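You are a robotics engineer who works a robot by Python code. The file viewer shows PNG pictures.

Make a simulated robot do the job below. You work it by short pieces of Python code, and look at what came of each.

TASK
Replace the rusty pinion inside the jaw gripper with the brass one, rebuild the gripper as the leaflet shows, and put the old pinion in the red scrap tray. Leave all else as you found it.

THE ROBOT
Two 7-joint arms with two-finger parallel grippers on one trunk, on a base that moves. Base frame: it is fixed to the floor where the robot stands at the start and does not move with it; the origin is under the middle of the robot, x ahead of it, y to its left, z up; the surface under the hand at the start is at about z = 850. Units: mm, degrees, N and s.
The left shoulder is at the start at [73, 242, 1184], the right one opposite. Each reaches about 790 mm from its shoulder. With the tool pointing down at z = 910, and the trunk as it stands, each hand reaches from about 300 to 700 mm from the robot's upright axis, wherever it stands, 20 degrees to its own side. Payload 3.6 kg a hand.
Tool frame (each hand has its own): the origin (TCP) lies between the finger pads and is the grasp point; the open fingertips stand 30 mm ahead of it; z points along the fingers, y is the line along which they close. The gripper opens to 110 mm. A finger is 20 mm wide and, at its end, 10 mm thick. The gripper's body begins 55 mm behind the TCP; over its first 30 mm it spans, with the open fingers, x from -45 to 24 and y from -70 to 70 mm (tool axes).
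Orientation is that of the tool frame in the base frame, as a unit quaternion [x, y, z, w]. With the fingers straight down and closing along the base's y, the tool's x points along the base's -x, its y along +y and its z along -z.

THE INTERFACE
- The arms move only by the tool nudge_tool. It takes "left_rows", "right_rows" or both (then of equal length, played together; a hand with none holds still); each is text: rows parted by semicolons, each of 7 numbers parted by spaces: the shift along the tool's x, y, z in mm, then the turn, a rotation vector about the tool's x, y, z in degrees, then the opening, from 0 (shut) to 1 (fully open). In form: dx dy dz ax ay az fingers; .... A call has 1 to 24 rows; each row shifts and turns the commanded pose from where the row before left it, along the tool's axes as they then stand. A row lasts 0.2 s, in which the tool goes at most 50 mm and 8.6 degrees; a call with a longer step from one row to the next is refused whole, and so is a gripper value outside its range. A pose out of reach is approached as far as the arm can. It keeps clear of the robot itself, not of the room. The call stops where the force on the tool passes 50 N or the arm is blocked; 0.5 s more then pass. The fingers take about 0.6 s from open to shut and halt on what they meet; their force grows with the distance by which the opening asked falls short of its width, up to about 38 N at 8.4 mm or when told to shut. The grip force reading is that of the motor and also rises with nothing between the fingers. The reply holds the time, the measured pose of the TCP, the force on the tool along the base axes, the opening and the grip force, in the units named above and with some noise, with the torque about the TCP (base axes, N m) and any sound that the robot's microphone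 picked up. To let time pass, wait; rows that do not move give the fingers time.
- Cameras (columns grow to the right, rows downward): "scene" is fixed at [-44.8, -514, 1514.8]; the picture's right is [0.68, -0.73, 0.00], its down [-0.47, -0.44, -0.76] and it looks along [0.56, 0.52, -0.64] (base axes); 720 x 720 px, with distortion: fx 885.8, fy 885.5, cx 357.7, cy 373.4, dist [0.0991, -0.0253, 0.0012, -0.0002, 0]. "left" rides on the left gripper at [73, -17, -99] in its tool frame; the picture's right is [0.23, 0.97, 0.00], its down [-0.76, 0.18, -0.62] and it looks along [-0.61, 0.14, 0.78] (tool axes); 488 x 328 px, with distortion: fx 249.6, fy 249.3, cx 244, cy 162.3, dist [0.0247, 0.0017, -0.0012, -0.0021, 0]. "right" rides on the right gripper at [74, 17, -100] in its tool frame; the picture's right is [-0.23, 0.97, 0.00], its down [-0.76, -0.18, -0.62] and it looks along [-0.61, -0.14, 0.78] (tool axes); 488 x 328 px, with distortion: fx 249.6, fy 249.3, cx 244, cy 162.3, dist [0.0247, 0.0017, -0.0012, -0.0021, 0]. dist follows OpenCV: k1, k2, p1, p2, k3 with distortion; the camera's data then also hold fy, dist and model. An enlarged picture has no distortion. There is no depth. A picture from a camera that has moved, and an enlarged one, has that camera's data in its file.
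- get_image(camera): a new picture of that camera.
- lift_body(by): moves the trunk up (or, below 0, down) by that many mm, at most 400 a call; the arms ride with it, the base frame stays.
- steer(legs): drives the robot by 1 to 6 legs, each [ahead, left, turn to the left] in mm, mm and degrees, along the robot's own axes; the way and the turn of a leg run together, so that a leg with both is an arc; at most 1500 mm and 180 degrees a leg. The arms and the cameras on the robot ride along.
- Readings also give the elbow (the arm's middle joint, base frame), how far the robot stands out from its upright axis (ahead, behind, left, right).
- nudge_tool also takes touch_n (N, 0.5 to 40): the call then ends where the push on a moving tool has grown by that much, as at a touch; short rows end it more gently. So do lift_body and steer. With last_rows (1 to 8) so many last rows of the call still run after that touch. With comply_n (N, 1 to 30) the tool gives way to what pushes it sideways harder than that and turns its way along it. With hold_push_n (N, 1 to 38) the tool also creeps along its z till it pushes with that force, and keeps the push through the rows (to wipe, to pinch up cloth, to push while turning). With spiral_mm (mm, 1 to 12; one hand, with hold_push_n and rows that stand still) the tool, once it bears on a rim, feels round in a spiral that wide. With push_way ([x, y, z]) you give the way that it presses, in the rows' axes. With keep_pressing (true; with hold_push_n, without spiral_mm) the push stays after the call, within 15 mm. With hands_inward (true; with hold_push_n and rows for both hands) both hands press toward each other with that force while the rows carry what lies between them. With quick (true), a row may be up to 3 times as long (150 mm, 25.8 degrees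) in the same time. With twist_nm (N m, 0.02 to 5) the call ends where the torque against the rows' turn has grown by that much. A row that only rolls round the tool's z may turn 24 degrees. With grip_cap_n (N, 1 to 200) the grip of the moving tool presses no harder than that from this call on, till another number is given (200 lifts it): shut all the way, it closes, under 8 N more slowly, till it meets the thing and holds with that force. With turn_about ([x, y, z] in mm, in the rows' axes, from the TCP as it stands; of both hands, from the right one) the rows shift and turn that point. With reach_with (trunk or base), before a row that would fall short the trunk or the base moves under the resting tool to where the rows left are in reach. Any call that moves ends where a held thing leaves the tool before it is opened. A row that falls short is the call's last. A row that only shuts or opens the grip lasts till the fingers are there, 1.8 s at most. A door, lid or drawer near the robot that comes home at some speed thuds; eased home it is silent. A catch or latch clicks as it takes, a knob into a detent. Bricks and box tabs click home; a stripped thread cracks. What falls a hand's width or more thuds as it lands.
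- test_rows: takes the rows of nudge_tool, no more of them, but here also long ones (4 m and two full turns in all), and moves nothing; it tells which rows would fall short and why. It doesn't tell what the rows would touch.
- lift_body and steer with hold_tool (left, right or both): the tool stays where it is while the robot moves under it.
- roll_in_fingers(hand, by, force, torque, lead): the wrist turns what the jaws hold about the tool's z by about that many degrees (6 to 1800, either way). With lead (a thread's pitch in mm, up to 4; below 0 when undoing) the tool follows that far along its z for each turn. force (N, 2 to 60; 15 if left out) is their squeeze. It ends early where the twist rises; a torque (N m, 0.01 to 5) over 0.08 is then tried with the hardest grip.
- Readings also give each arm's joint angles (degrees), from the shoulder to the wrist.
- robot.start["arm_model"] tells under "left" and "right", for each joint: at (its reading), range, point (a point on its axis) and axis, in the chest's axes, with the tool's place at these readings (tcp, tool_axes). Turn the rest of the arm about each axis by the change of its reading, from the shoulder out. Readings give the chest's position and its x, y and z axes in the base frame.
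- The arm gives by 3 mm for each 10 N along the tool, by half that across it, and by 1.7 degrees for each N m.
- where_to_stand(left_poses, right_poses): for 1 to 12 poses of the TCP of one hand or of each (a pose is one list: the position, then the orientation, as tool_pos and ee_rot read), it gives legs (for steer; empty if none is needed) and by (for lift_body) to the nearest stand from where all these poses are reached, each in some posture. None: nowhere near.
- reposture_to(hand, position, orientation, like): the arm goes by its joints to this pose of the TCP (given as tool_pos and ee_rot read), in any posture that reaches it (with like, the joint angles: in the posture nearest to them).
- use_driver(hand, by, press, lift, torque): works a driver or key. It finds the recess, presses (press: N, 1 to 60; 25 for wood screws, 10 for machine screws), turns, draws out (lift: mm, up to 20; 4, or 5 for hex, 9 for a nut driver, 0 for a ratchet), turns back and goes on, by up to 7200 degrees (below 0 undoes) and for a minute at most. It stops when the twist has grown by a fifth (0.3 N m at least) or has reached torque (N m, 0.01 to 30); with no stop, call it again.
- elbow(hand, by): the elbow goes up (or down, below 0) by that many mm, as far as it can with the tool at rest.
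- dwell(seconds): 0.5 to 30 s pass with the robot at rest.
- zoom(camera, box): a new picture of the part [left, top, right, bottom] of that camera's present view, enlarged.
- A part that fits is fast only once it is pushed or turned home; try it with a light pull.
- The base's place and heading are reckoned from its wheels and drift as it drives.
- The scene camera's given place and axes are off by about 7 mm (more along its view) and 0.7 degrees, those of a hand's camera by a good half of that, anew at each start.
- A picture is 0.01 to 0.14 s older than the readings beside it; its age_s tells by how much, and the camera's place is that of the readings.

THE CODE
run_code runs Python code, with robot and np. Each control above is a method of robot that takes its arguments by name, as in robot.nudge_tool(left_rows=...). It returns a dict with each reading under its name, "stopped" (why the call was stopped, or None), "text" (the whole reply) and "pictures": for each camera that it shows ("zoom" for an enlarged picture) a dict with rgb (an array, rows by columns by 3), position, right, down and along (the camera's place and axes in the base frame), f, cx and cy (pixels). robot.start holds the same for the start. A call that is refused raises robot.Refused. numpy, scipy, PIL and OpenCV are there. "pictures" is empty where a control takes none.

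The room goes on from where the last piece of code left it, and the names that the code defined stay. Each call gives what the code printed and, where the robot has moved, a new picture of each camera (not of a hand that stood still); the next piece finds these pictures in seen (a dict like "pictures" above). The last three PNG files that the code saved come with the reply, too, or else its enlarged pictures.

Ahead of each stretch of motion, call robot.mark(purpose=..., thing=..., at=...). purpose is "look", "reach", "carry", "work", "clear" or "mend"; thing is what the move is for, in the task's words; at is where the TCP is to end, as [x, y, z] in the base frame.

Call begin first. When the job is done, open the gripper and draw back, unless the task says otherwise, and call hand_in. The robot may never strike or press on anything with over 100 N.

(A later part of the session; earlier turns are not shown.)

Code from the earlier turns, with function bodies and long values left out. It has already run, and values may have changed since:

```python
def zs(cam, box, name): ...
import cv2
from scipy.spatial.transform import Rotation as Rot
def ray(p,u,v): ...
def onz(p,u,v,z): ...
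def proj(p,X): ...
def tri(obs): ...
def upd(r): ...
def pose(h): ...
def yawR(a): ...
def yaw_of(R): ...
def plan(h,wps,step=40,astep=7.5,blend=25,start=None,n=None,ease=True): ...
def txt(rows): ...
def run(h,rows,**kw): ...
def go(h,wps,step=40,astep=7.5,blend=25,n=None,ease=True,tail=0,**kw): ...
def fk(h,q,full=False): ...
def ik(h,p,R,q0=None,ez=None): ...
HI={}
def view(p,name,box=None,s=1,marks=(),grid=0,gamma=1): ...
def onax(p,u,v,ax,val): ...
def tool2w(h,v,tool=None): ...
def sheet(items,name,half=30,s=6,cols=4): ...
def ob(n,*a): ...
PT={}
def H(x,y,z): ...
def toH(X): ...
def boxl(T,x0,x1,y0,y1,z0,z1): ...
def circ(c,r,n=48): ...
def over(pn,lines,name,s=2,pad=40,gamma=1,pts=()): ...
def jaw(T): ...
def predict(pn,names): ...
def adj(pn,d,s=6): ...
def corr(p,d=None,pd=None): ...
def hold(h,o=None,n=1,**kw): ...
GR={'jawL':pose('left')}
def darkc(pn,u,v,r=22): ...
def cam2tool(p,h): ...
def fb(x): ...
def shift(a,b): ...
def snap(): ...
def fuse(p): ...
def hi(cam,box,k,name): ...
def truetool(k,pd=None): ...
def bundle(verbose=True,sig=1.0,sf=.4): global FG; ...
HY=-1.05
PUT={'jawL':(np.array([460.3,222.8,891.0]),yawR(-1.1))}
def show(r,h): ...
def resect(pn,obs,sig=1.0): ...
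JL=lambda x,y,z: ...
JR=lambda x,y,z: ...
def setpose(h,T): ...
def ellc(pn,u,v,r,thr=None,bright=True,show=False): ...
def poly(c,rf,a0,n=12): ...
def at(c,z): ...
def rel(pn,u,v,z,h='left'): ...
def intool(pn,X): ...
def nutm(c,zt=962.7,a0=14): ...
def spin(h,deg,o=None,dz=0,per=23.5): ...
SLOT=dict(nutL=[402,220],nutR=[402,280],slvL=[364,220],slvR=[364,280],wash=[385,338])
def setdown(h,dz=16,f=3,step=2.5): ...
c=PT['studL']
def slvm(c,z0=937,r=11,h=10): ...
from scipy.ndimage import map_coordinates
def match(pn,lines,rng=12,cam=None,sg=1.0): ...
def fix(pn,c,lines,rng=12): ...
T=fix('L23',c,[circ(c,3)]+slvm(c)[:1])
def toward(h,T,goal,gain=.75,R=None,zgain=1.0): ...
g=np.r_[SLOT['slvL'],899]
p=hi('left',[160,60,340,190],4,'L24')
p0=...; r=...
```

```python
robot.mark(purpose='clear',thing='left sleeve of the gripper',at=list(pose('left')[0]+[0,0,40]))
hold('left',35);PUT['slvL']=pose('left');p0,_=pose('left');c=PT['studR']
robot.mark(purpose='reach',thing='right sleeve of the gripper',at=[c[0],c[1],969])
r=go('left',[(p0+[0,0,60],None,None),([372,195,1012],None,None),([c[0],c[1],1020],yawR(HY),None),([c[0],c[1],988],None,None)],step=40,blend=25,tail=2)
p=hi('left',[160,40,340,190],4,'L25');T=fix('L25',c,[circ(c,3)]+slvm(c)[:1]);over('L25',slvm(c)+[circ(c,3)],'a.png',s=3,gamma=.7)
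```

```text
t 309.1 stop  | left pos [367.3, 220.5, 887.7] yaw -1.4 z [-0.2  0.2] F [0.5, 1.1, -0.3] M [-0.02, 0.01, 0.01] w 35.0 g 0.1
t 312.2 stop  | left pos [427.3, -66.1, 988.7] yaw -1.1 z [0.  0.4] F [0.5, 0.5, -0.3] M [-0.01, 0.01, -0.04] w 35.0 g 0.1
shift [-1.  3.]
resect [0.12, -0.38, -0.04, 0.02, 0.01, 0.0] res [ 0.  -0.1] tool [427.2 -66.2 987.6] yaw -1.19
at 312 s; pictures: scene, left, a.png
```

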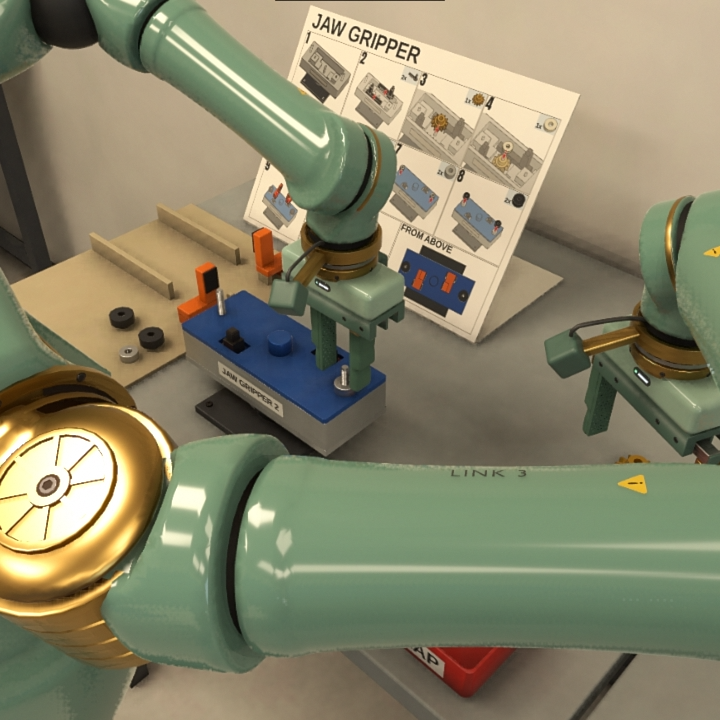

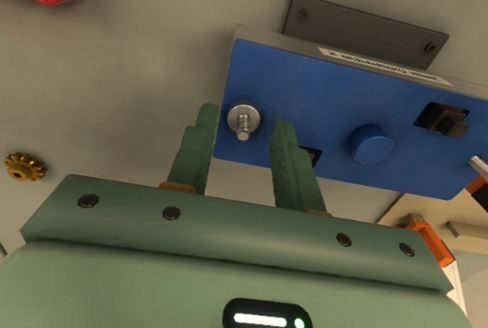

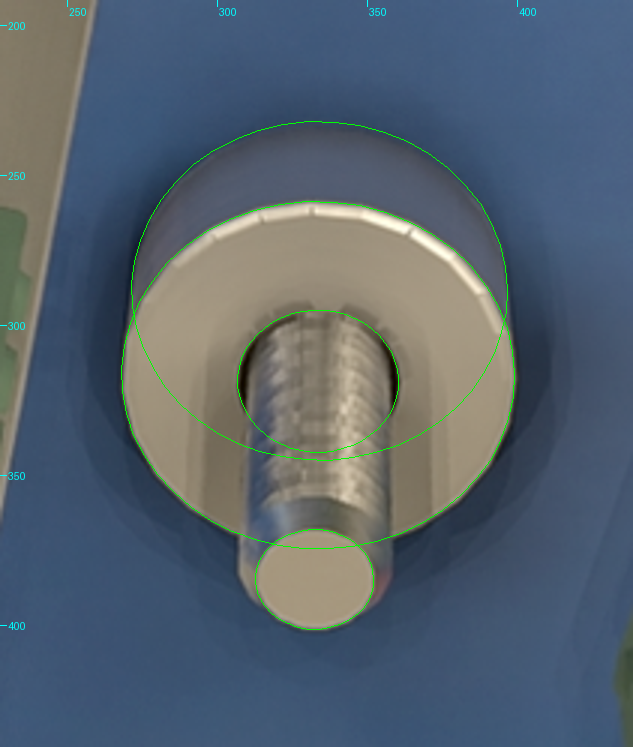

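```python
pz=hi('left',[0,140,80,194],6,'Lbrass')
toward('left',T,c,R=yawR(HY))
r=go('left',[(at(c,979),yawR(HY),None),(at(c,969.5),None,30)],step=7,touch_n=8)
p=hi('left',[160,60,340,190],4,'L26');T=fix('L26',c,[circ(c,3)]+slvm(c)[:1]);d=intool('L26',at(c,947));print(d)
if not r['stopped'] and abs(d[0])<3 and abs(d[1])<3:
    toward('left',T,c,R=yawR(HY))
    r=run('left',plan('left',[(at(c,969.5),yawR(HY),27)],n=1)+[[0]*6+[0]]*2)
    p0,R_=pose('left');g=np.r_[SLOT['slvR'],898]
    robot.mark(purpose='carry',thing='right sleeve of the gripper',at=[g[0],g[1],888.5])
    r=go('left',[(p0+[0,0,36],None,None)],step=5,touch_n=10)
    if not r['stopped'] and r['left_gripper_width']>19:
        p0,R_=pose('left')
        r=go('left',[(p0+[-4,12,10],None,None),([375,180,1012],None,None),([g[0],g[1],950],yawR(HY),None),(g,None,None)],step=40,blend=30)
        r=setdown('left',17)
view(pz,'a.png',s=2)
```

```text
t 313.8 stop  | left pos [429.3, -69.4, 969.1] yaw -0.8 z [-0.  -0.2] F [0.4, -0.5, 0.3] M [0.02, -0.01, 0.0] w 29.7 g 0.0
shift [-3.2 -0.8]
resect [0.38, 0.09, 0.0, -0.01, 0.02, 0.0] res [0.1 0. ] tool [429.5 -68.3 968.8] yaw -0.81
[ 0.3  1.6 21.8]
t 314.6 stop  | left pos [429.1, -66.1, 970.4] yaw -0.8 z [-0.  -0.2] F [-0.1, -0.6, -0.2] M [-0.01, -0.01, 0.02] w 20.6 g 37.8
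t 316.7 stop  | left pos [428.9, -64.3, 1005.2] yaw -0.8 z [-0.  -0.2] F [1.1, 0.1, 0.2] M [-0.02, 0.02, 0.01] w 20.6 g 38.3
t 319.6 stop  | left pos [366.0, 276.3, 898.6] yaw -1.5 z [0.8 0.2] F [0.7, -0.1, -0.6] M [0.02, 0.01, 0.0] w 20.6 g 38.0
t 321.4 stop stopped in row 7 (left hand): the force on the tool changed by as much as w | left pos [366.1, 280.0, 889.0] yaw -1.5 z [0.8 0.2] F [-0.6, 0.3, 2.1] M [0.0, 0.01, -0.01] w 20.6 g 37.9
at 321 s; pictures: scene, left, a.png
```

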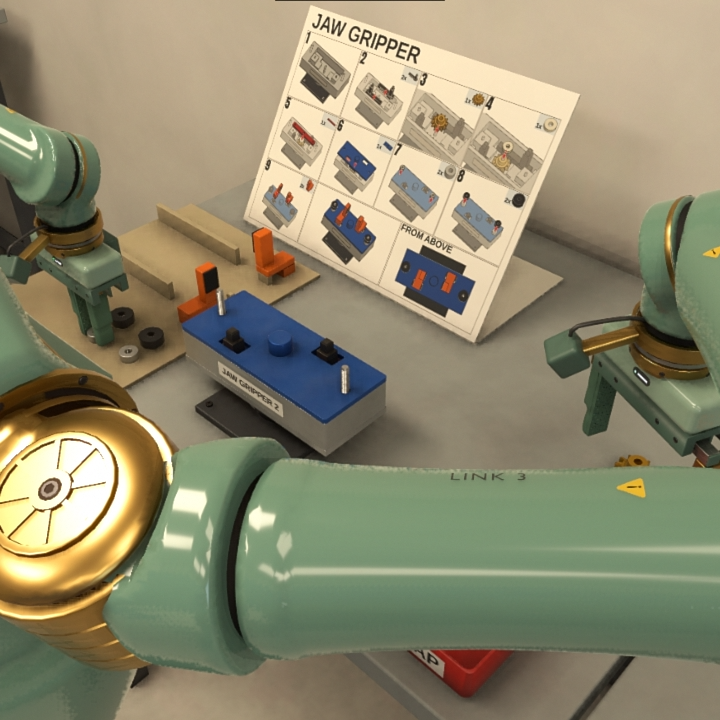

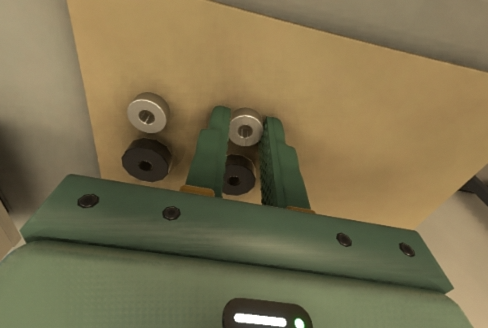

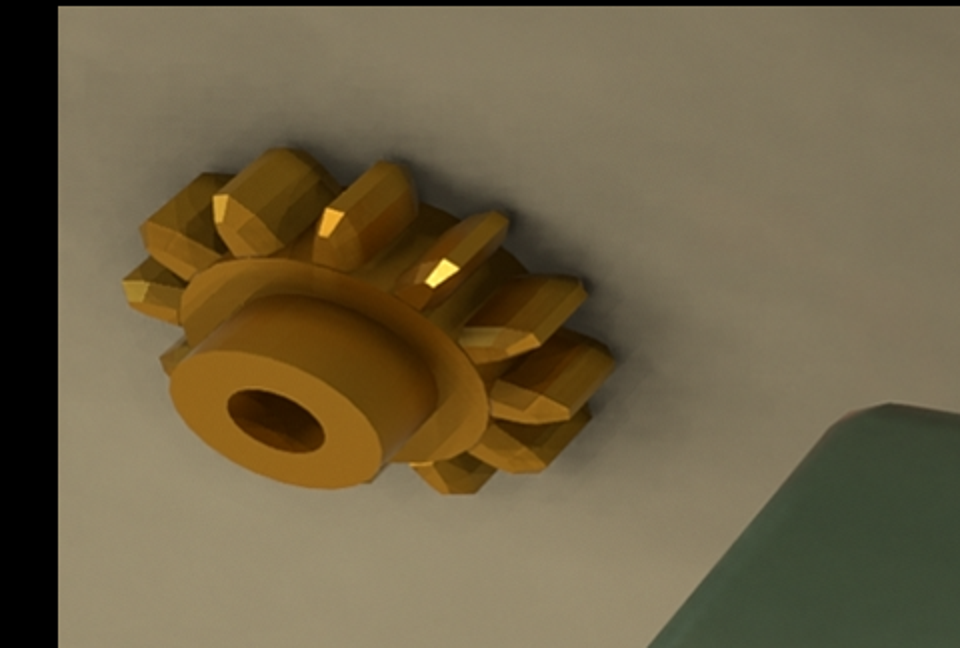

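```python
robot.mark(purpose='clear',thing='right sleeve of the gripper',at=list(pose('left')[0]+[0,0,40]))
hold('left',36);PUT['slvR']=pose('left');p0,_=pose('left');c=H(0,0,952.7)
robot.mark(purpose='reach',thing='cover of the gripper',at=[c[0],c[1],970])
r=go('left',[(p0+[0,0,60],None,None),([372,205,1012],None,38),([c[0],c[1],1022],yawR(HY),None),([c[0],c[1],994],None,None)],step=40,blend=25,tail=2)
p=hi('left',[60,20,440,190],4,'L27');view(p,'b.png',s=.9,grid=100)
ob1=[(n,proj(corr('L27'),PT[n])+match('L27',[circ(PT[n],3)],10)) for n in('studL','studR')]
T=resect('L27',ob1)
def knobm(c,zt=952.7,r=12.4): return [circ(at(c,zt),r),circ(at(c,zt-15.7),r)]
over('L27',knobm(c),'a.png',s=4,gamma=.7)
```

```text
t 322.1 stop  | left pos [364.1, 279.5, 887.3] yaw -1.4 z [ 0.6 -0. ] F [0.0, -0.2, -0.4] M [0.0, -0.04, -0.03] w 35.7 g 0.2
t 324.9 stop  | left pos [432.8, 25.2, 991.9] yaw -0.9 z [-0.4  0.2] F [-0.3, -0.4, 0.5] M [0.0, 0.02, 0.03] w 37.5 g 0.1
resect [0.14, 0.23, 0.33, -0.02, 0.02, -0.02] res [-0.1 -0.2  0.2  0.3] tool [434.   25.8 992.1] yaw -0.84
at 325 s; pictures: scene, left, b.png, a.png
```

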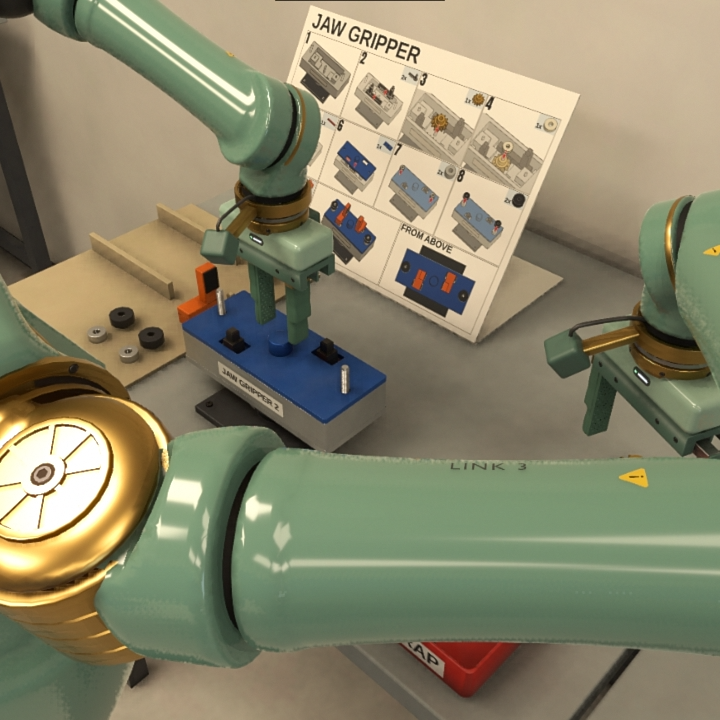

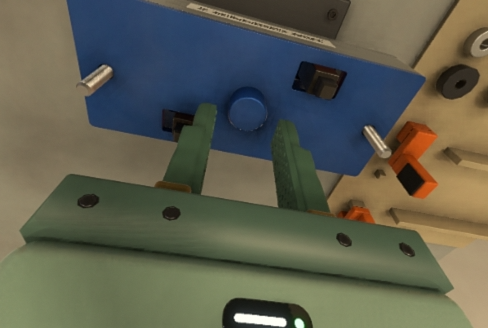

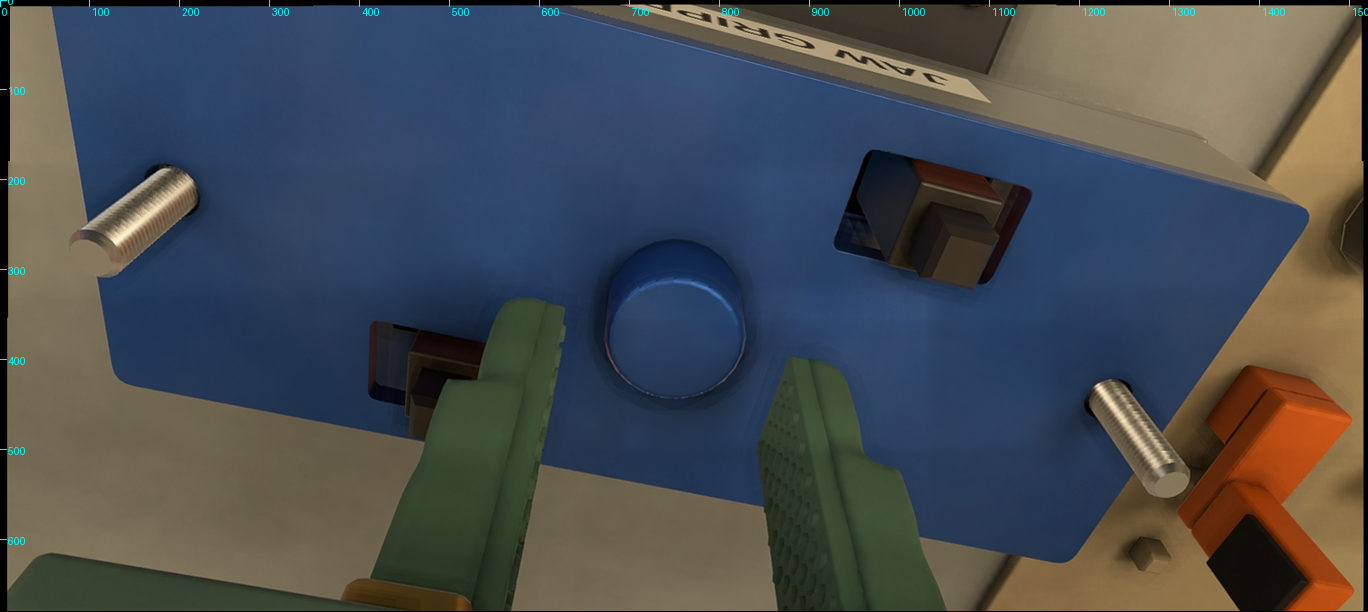

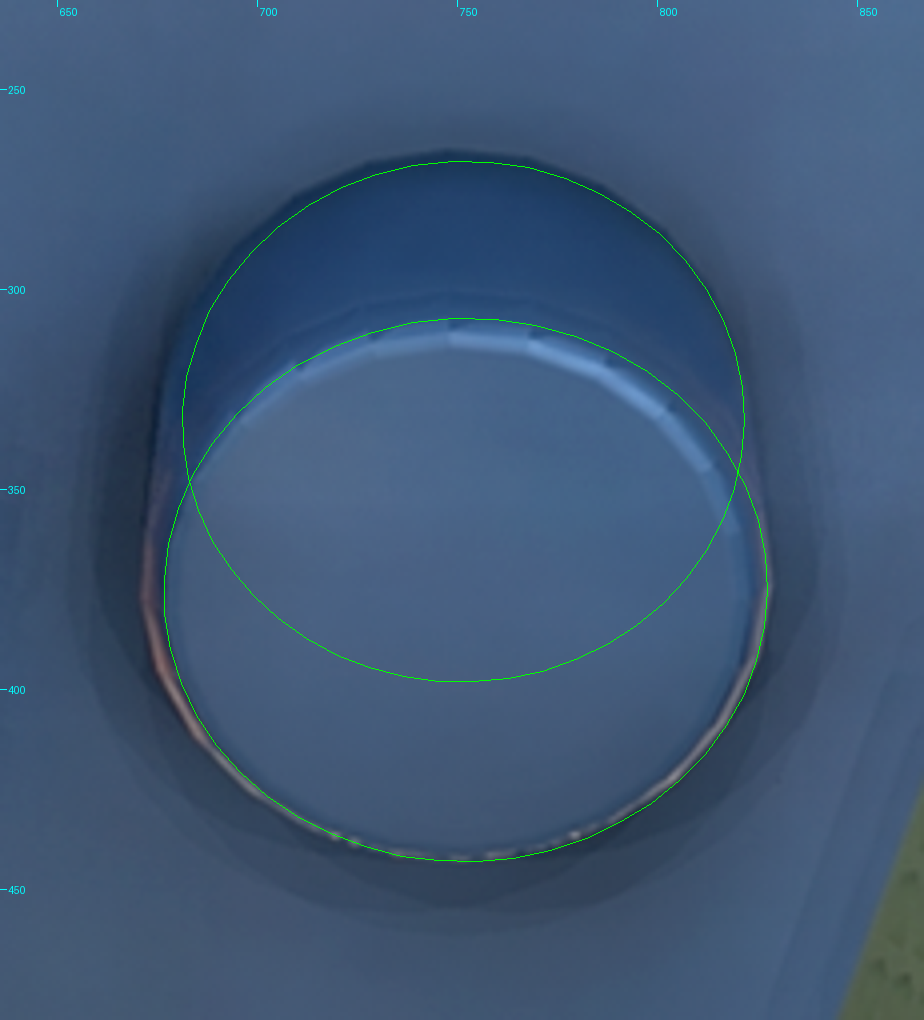

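```python
def studfix(pn,names=('studL','studR'),rng=10):
    return resect(pn,[(n,proj(corr(pn),PT[n])+match(pn,[circ(PT[n],3)],rng)) for n in names])
c=H(0,-.3,952.7)
toward('left',T,c,R=yawR(HY))
r=go('left',[(at(c,982),yawR(HY),None),(at(c,970),None,34)],step=7,touch_n=8)
p=hi('left',[30,20,440,200],4,'L28');T=studfix('L28');d=intool('L28',at(c,947));print(d)
if not r['stopped'] and abs(d[0])<3 and abs(d[1])<3:
    toward('left',T,c,R=yawR(HY))
    r=run('left',plan('left',[(at(c,970),yawR(HY),31)],n=1)+[[0]*6+[0]]*2)
    p=hi('left',[30,20,440,200],4,'L29');T=studfix('L29');GR['cover']=T;print(intool('L29',at(c,947)));view(p,'a.png',s=.9,grid=100,marks=[proj(corr('L29'),PT[n]) for n in('studL','studR')])
```

```text
t 326.3 stop  | left pos [431.5, 27.3, 972.3] yaw -0.9 z [-0.6  0.4] F [-0.4, -0.3, -0.4] M [0.0, 0.03, -0.02] w 34.4 g 0.1
resect [-0.23, 0.51, -0.01, -0.02, -0.01, -0.05] res [ 0.  -0.2 -0.2  0.5] tool [432.   27.1 972.5] yaw -0.86
[ 0.9 -0.3 25.6]
t 326.9 stop  | left pos [431.1, 27.2, 971.4] yaw -0.9 z [ 0.4 -0.4] F [1.9, -0.4, 5.8] M [0.01, 0.0, -0.05] w 25.4 g 37.5
resect [-0.29, 0.04, -0.1, 0.0, -0.02, -0.04] res [ 0.  -0.3 -0.2  0.3] tool [431.1  27.1 971.2] yaw -0.91
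[ 0.2 -0.1 24.2]
at 327 s; pictures: scene, left, a.png
```

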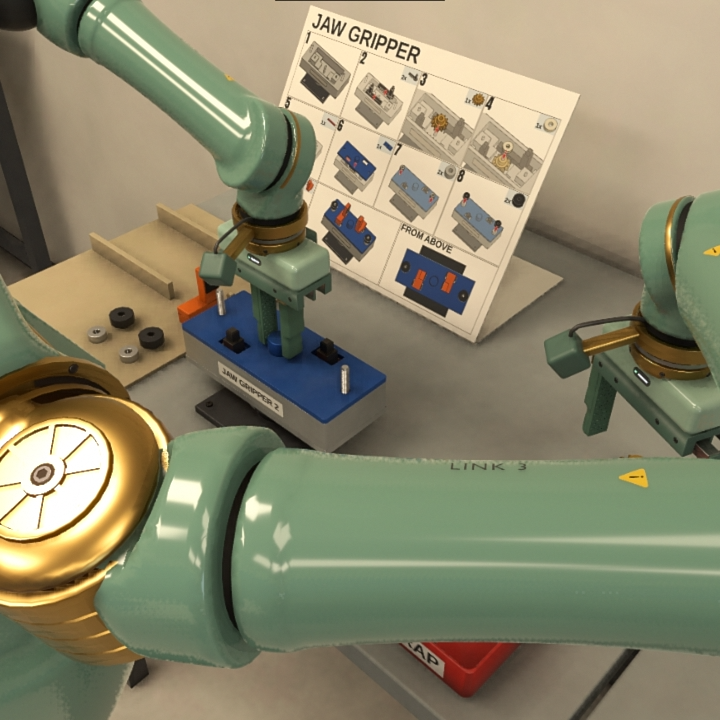

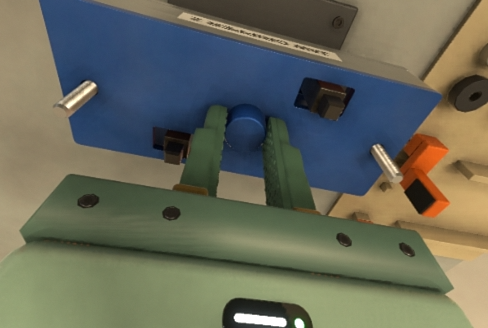

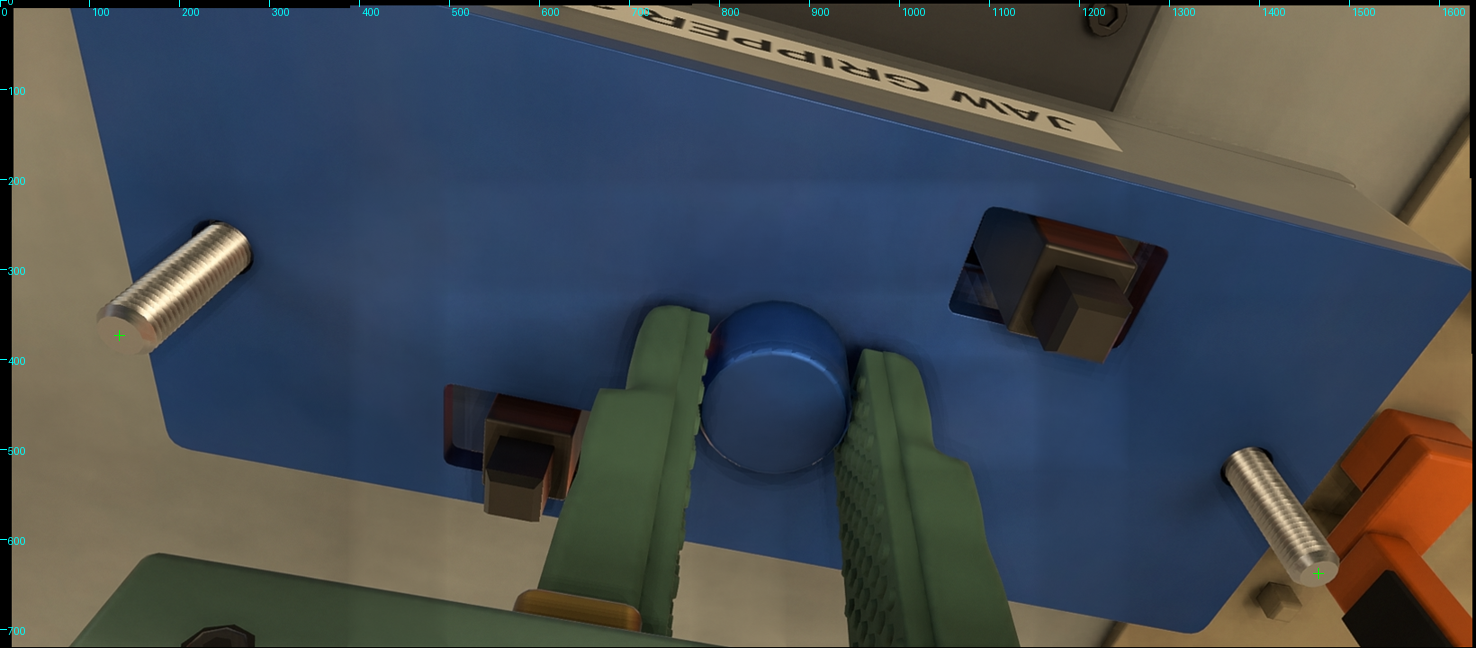

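```python
p0,R_=pose('left')
robot.mark(purpose='carry',thing='cover of the gripper',at=[531,328,921])
r=go('left',[(p0+[0,0,52],None,None)],step=5,touch_n=22)
p=hi('left',[30,20,440,200],4,'L30');view(p,'a.png',s=.9,grid=100)
p=hi('scene',[160,250,400,460],5,'S30');view(p,'b.png',s=1,grid=100)
```

```text
t 329.8 stop  | left pos [431.6, 28.2, 1020.7] yaw -0.9 z [-0.2 -0.4] F [-0.6, 0.3, -4.1] M [0.0, -0.05, -0.04] w 25.4 g 38.0
at 330 s; pictures: scene, left, a.png, b.png
```

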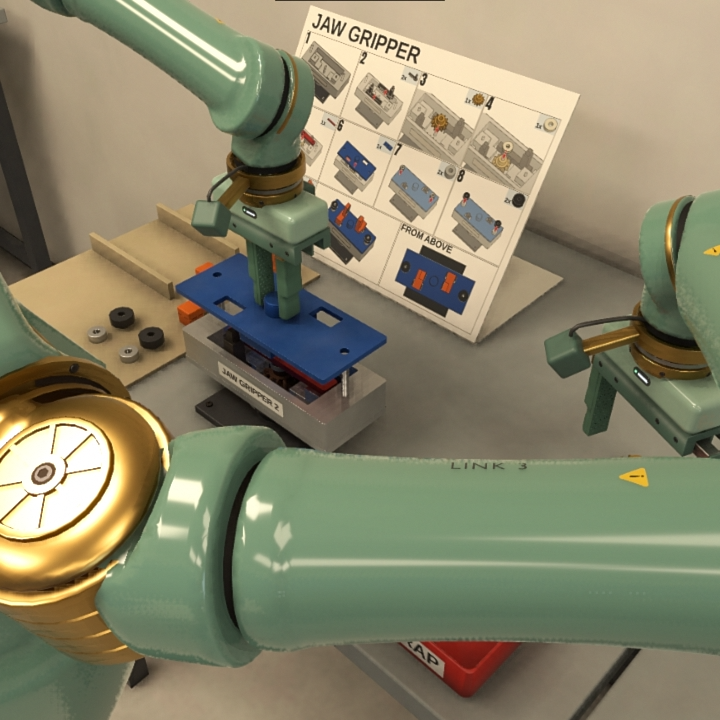

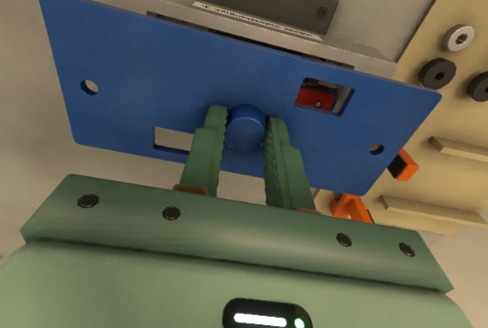

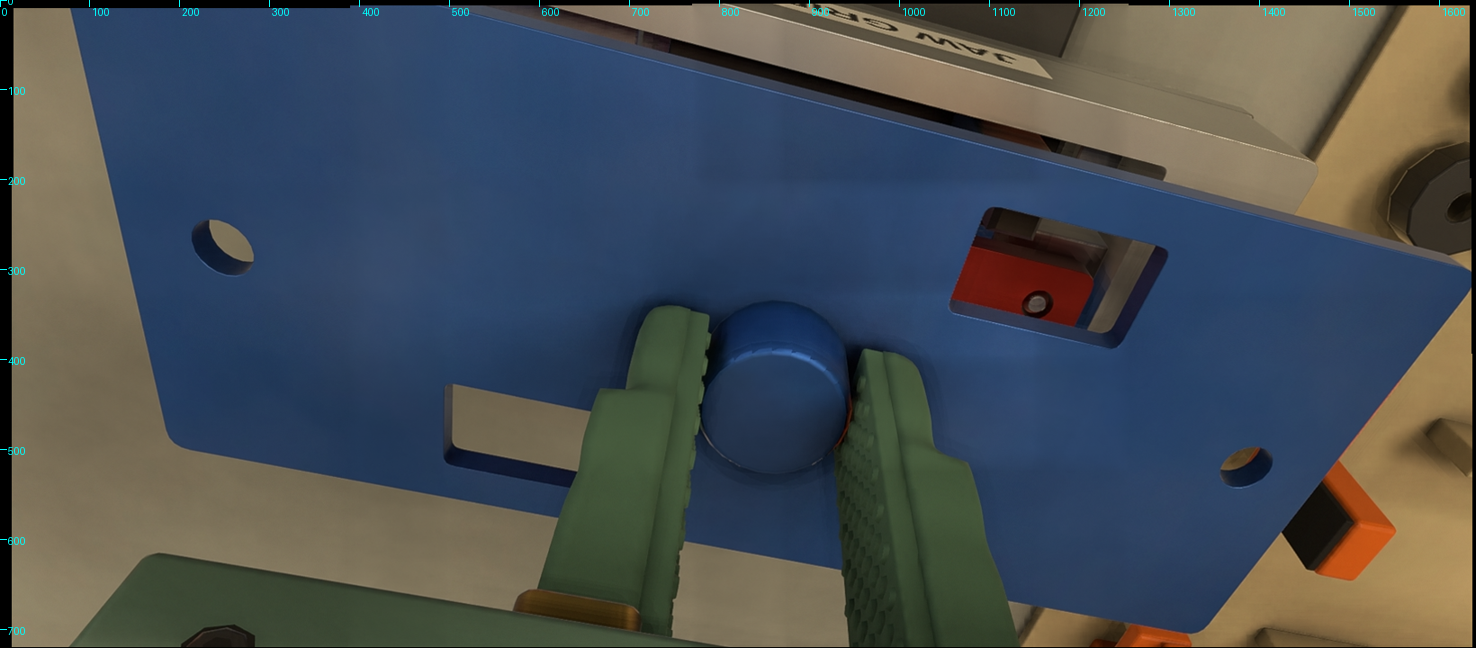

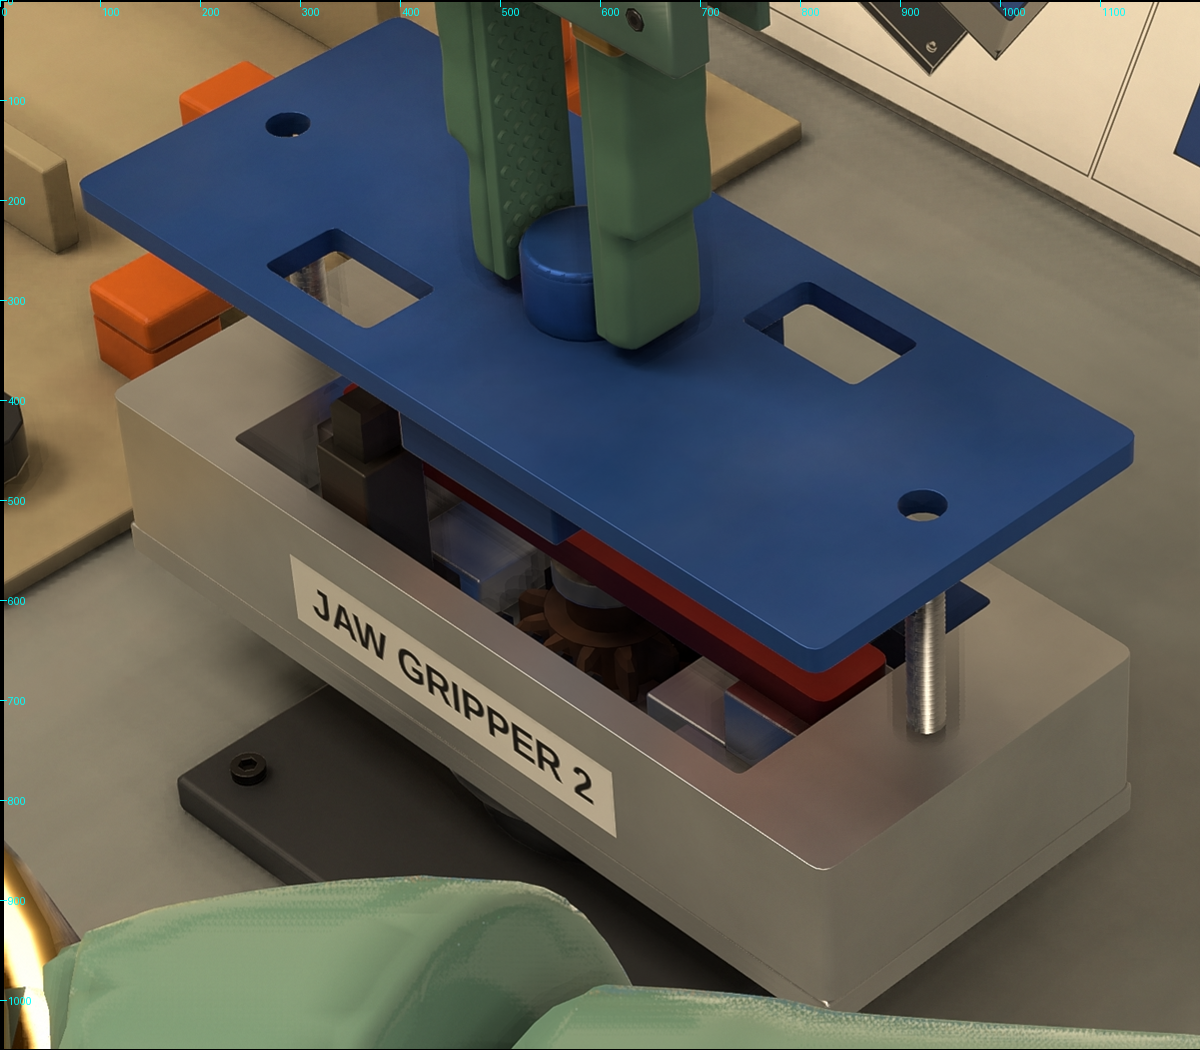

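```python
def onH(p,u,v,ax,val):
    o,d=ray(p,u,v);o=toH(o);d=Rot.from_euler('z',-HY,degrees=True).apply(d);return o+d*(val-o[ax])/d[ax]
S=corr('S30')
for x in(-32,-28,-22): print(x,onH(S,401,443,0,x),onH(S,556,546,0,x))
print('cover edge',onH(S,817,650,0,-43),onH(S,817,673,0,-43),'housing top',onH(S,822,868,0,-43))
print('cavity',[onH(S,*q,2,931.5) for q in[(236,438),(740,773),(991,601)]])
view('S30','a.png',box=(300,350,700,720),s=3,grid=50,gamma=.6)
# rails
L=corr('L0');print([onz(L,*q,881.2) for q in[(1186,234),(1172,257),(1008,521),(1002,539)]])
print([onz(corr('S1'),*q,881.2) for q in[(120,272),(450,127)]])
```

```text
-32 [-32.   24.8 956. ] [-32.  -22.3 955.2]
-28 [-28.   30.1 950.9] [-28.  -17.4 950.1]
-22 [-22.   38.  943.1] [-22.  -10.2 942.4]
cover edge [ -43.  -108.2  985.8] [ -43. -108.  980.] housing top [ -43.  -107.7  930. ]
cavity [array([-36.2,  77. , 931.5]), array([-36.1, -78.1, 931.5]), array([ 35.9, -78. , 931.5])]
[array([475.2, 445.9, 881.2]), array([482.5, 445.8, 881.2]), array([584.2, 443.4, 881.2]), array([592.1, 445.1, 881.2])]
[array([478.8, 446.3, 881.2]), array([588.3, 442.5, 881.2])]
at 330 s; pictures: a.png
```

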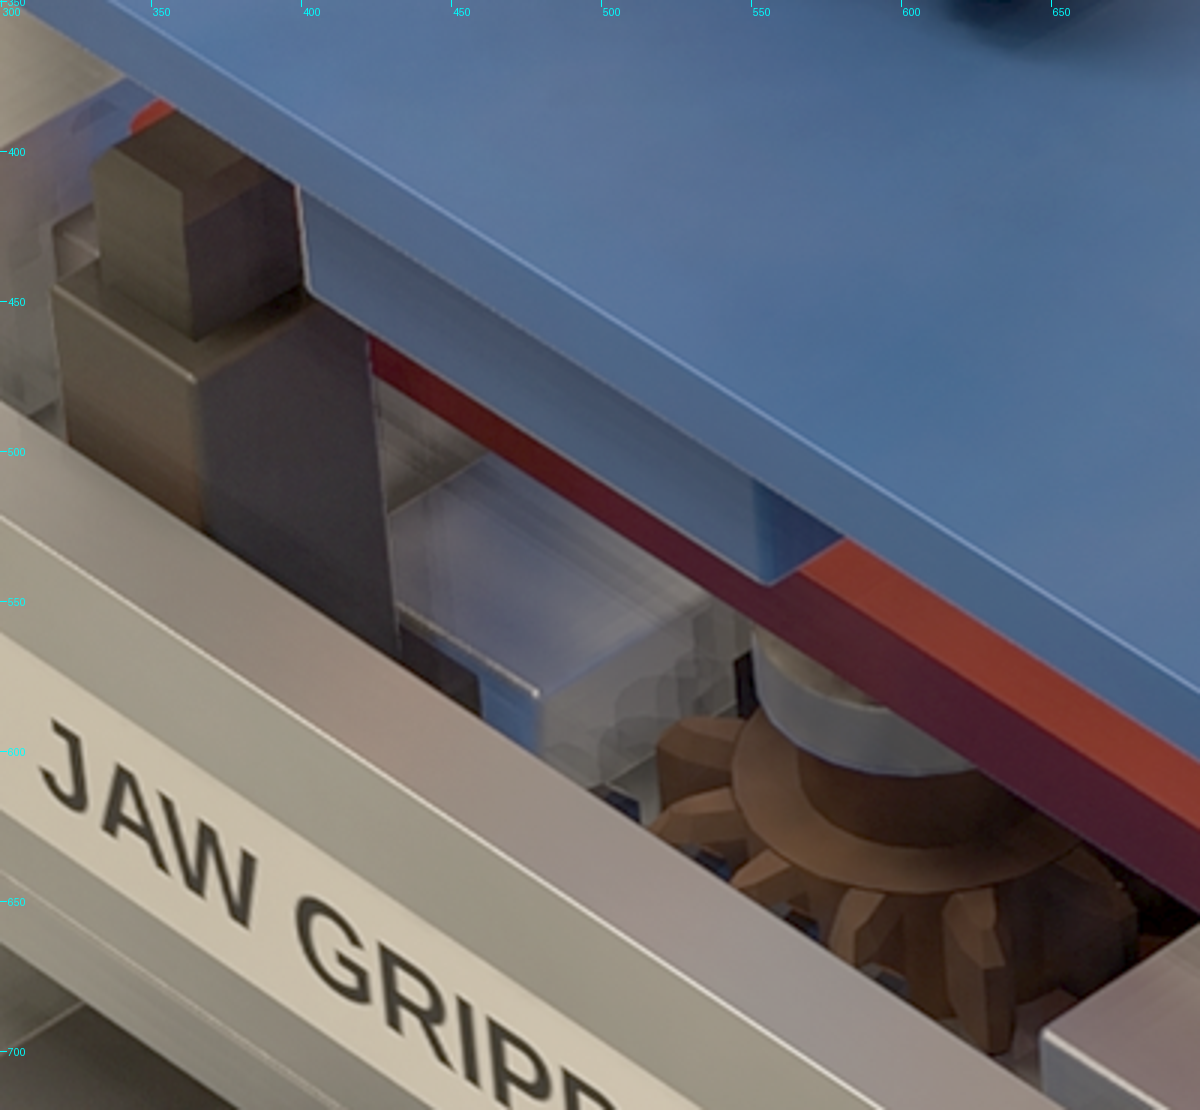

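```python
p0,R_=pose('left');g=np.array([531.5,327,935])
r=go('left',[(p0+[0,0,32],None,None),([470,150,1055],yawR(-38),None),([g[0],g[1]-15,1020],yawR(-88),None),([g[0],g[1],975],yawR(-90.9),None),(g,None,None)],step=28,astep=6.5,blend=30)
print(r['left_joint angles'])
p=hi('scene',[80,180,320,340],5,'S31');view(p,'b.png',s=1,grid=100)
p=hi('left',[30,20,440,200],4,'L31');print(shift(HI['L30']['rgb'][220:330,190:300],p['rgb'][220:330,190:300]),shift(HI['L30']['rgb'][470:570,1330:1430],p['rgb'][470:570,1330:1430]))
```

```text
t 334.1 stop  | left pos [529.9, 326.4, 938.1] yaw -90.9 z [0.6 0.3] F [-0.4, -0.3, -4.3] M [0.01, 0.02, -0.01] w 25.4 g 37.7
[90.0, 52.8, -88.6, 89.2, 116.3, -102.0, -22.7]
[0.1 0.6] [-0.4  1. ]
at 334 s; pictures: scene, left, b.png
```

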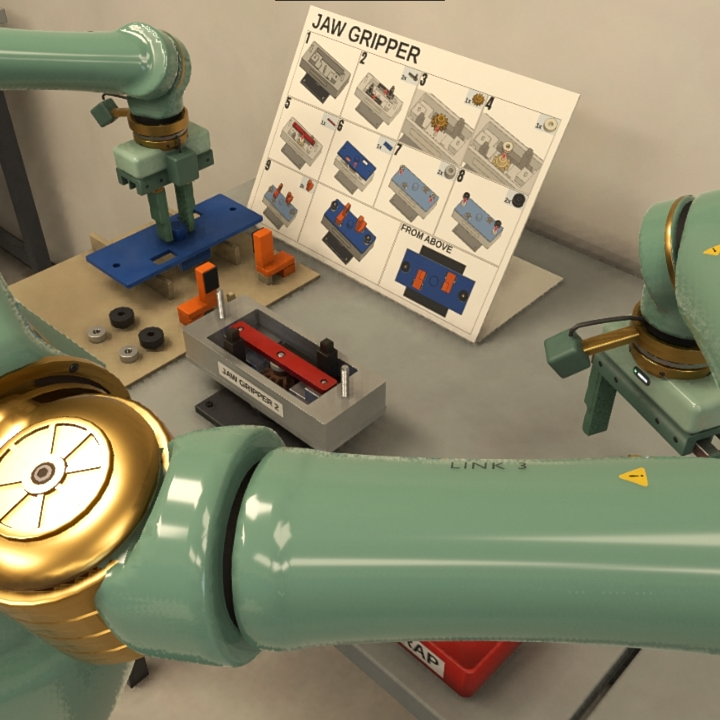

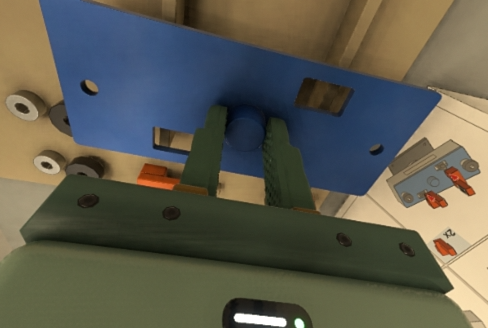

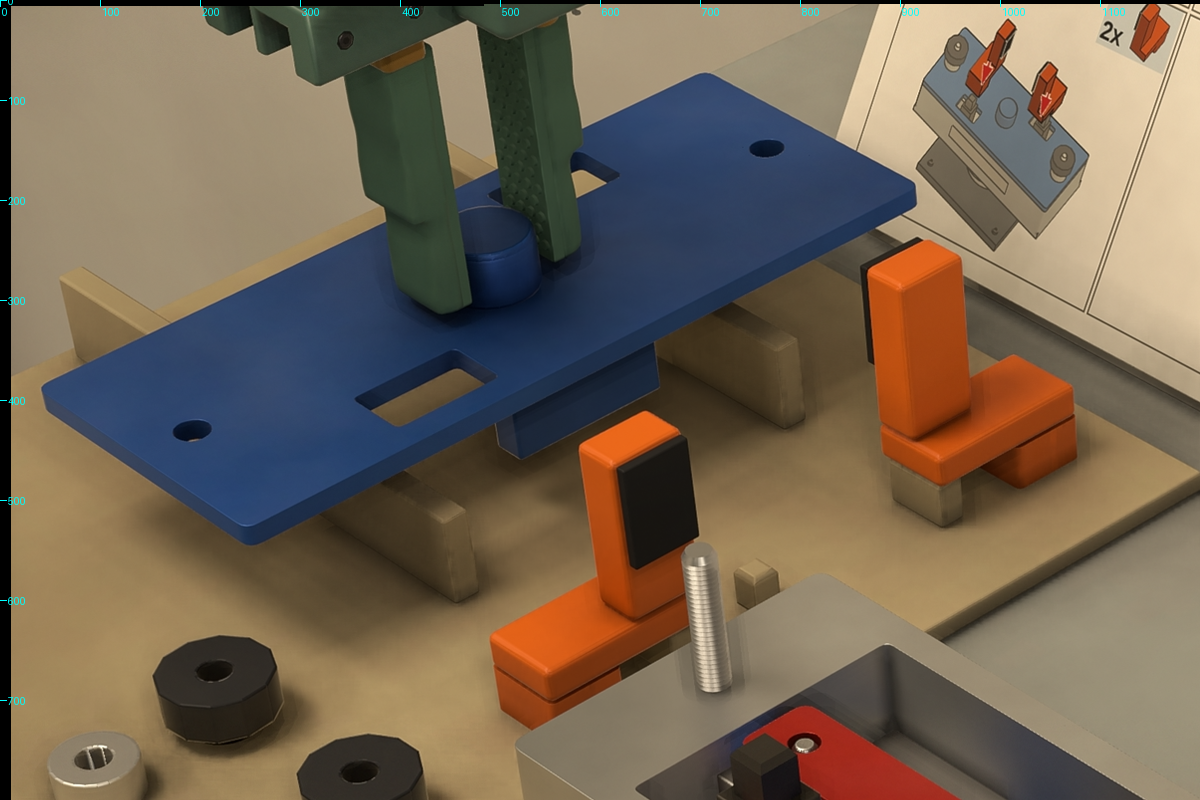

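```python
r=setdown('left',22,f=5)
p=hi('scene',[200,290,370,430],6,'S32');view(p,'b.png',s=1.3,grid=100,gamma=.75)
```

```text
t 336.3 stop stopped in row 9 (left hand): the force on the tool changed by as much as w | left pos [532.0, 325.9, 922.0] yaw -90.9 z [0.6 0.3] F [0.2, 0.6, -2.7] M [-0.05, 0.04, 0.03] w 25.4 g 38.4
at 336 s; pictures: scene, left, b.png
```

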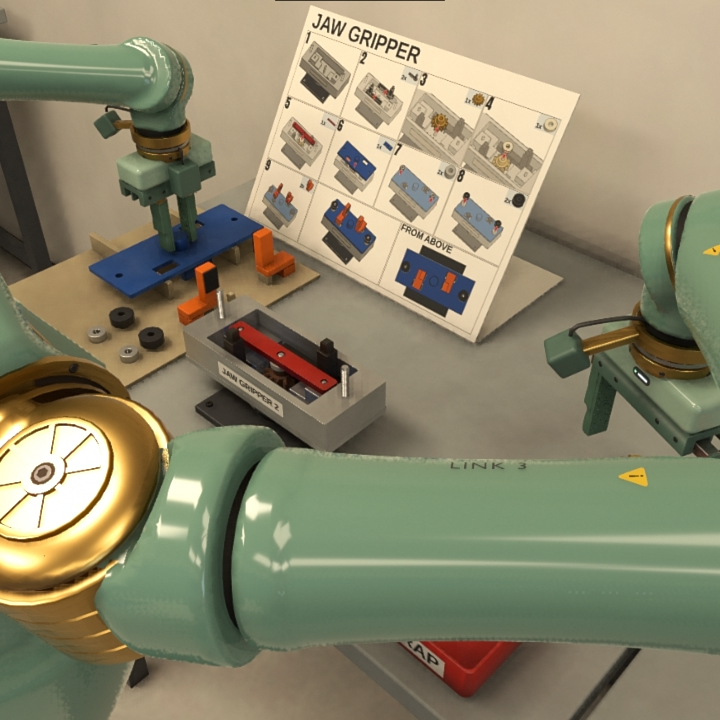

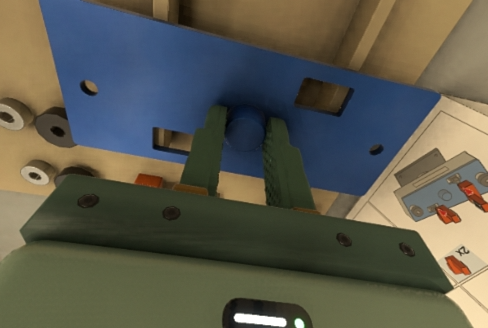

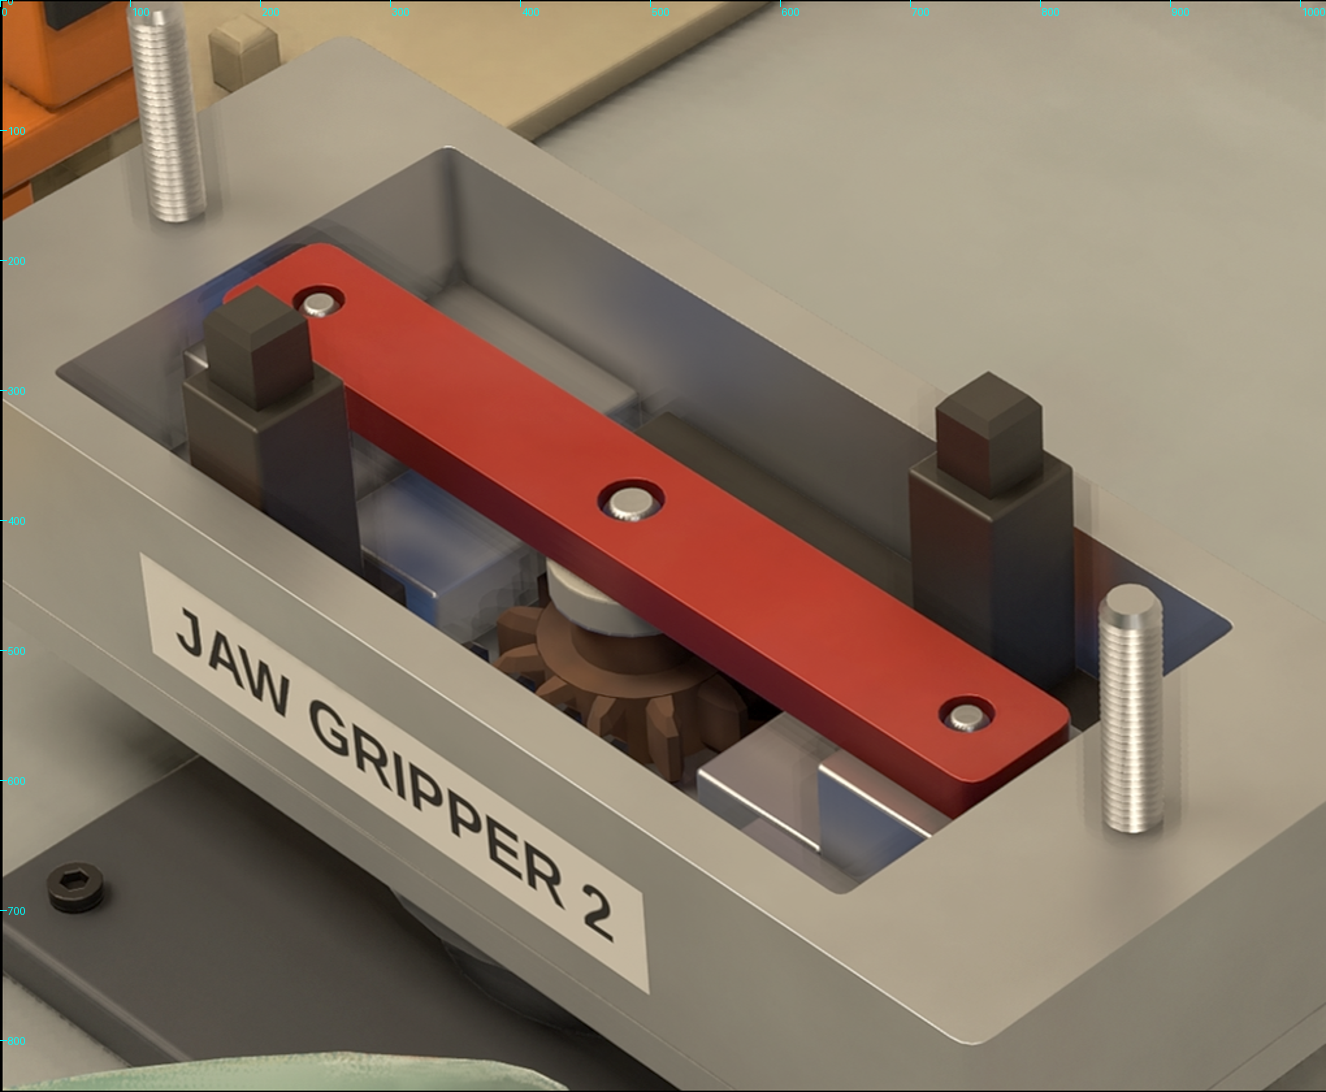

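```python
S=corr('S32');k=1.3
print('pins',[onH(S,u/k,v/k,0,0) for u,v in[(319,302),(632,501),(966,714)]])
print('holes',[onH(S,u/k,v/k,0,0) for u,v in[(318,301),(631,499),(966,713)]])
def barm(T): return boxl(T,-10,10,-73,73,-8,0)+[[T(r*np.cos(t),y+r*np.sin(t),0) for t in np.linspace(0,2*np.pi,25)] for y,r in((-61,3.5),(0,4.5),(61,3.5))]
TB_=lambda x,y,z:H(x,y,z+930.6)
m=barm(TB_)+[circ(H(0,0,922),11),circ(H(0,0,917),11),circ(H(0,0,909),13),circ(H(0,0,909),9)]
over('S32',m,'a.png',s=2,gamma=.7)
for n,q in dict(tenL=(257,309),tenR=(989,396)).items(): print(n,onH(S,q[0]/k,q[1]/k,2,955.1))
```

```text
pins [array([  0. ,  63.9, 930.3]), array([  0. ,  -0.3, 930.4]), array([  0. , -64. , 930.3])]
holes [array([  0. ,  64.1, 930.3]), array([  0. ,  -0.1, 930.6]), array([  0. , -64. , 930.5])]
tenL [-26.5  42.7 955.1]
tenR [ 27.5 -41.6 955.1]
at 336 s; pictures: a.png
```

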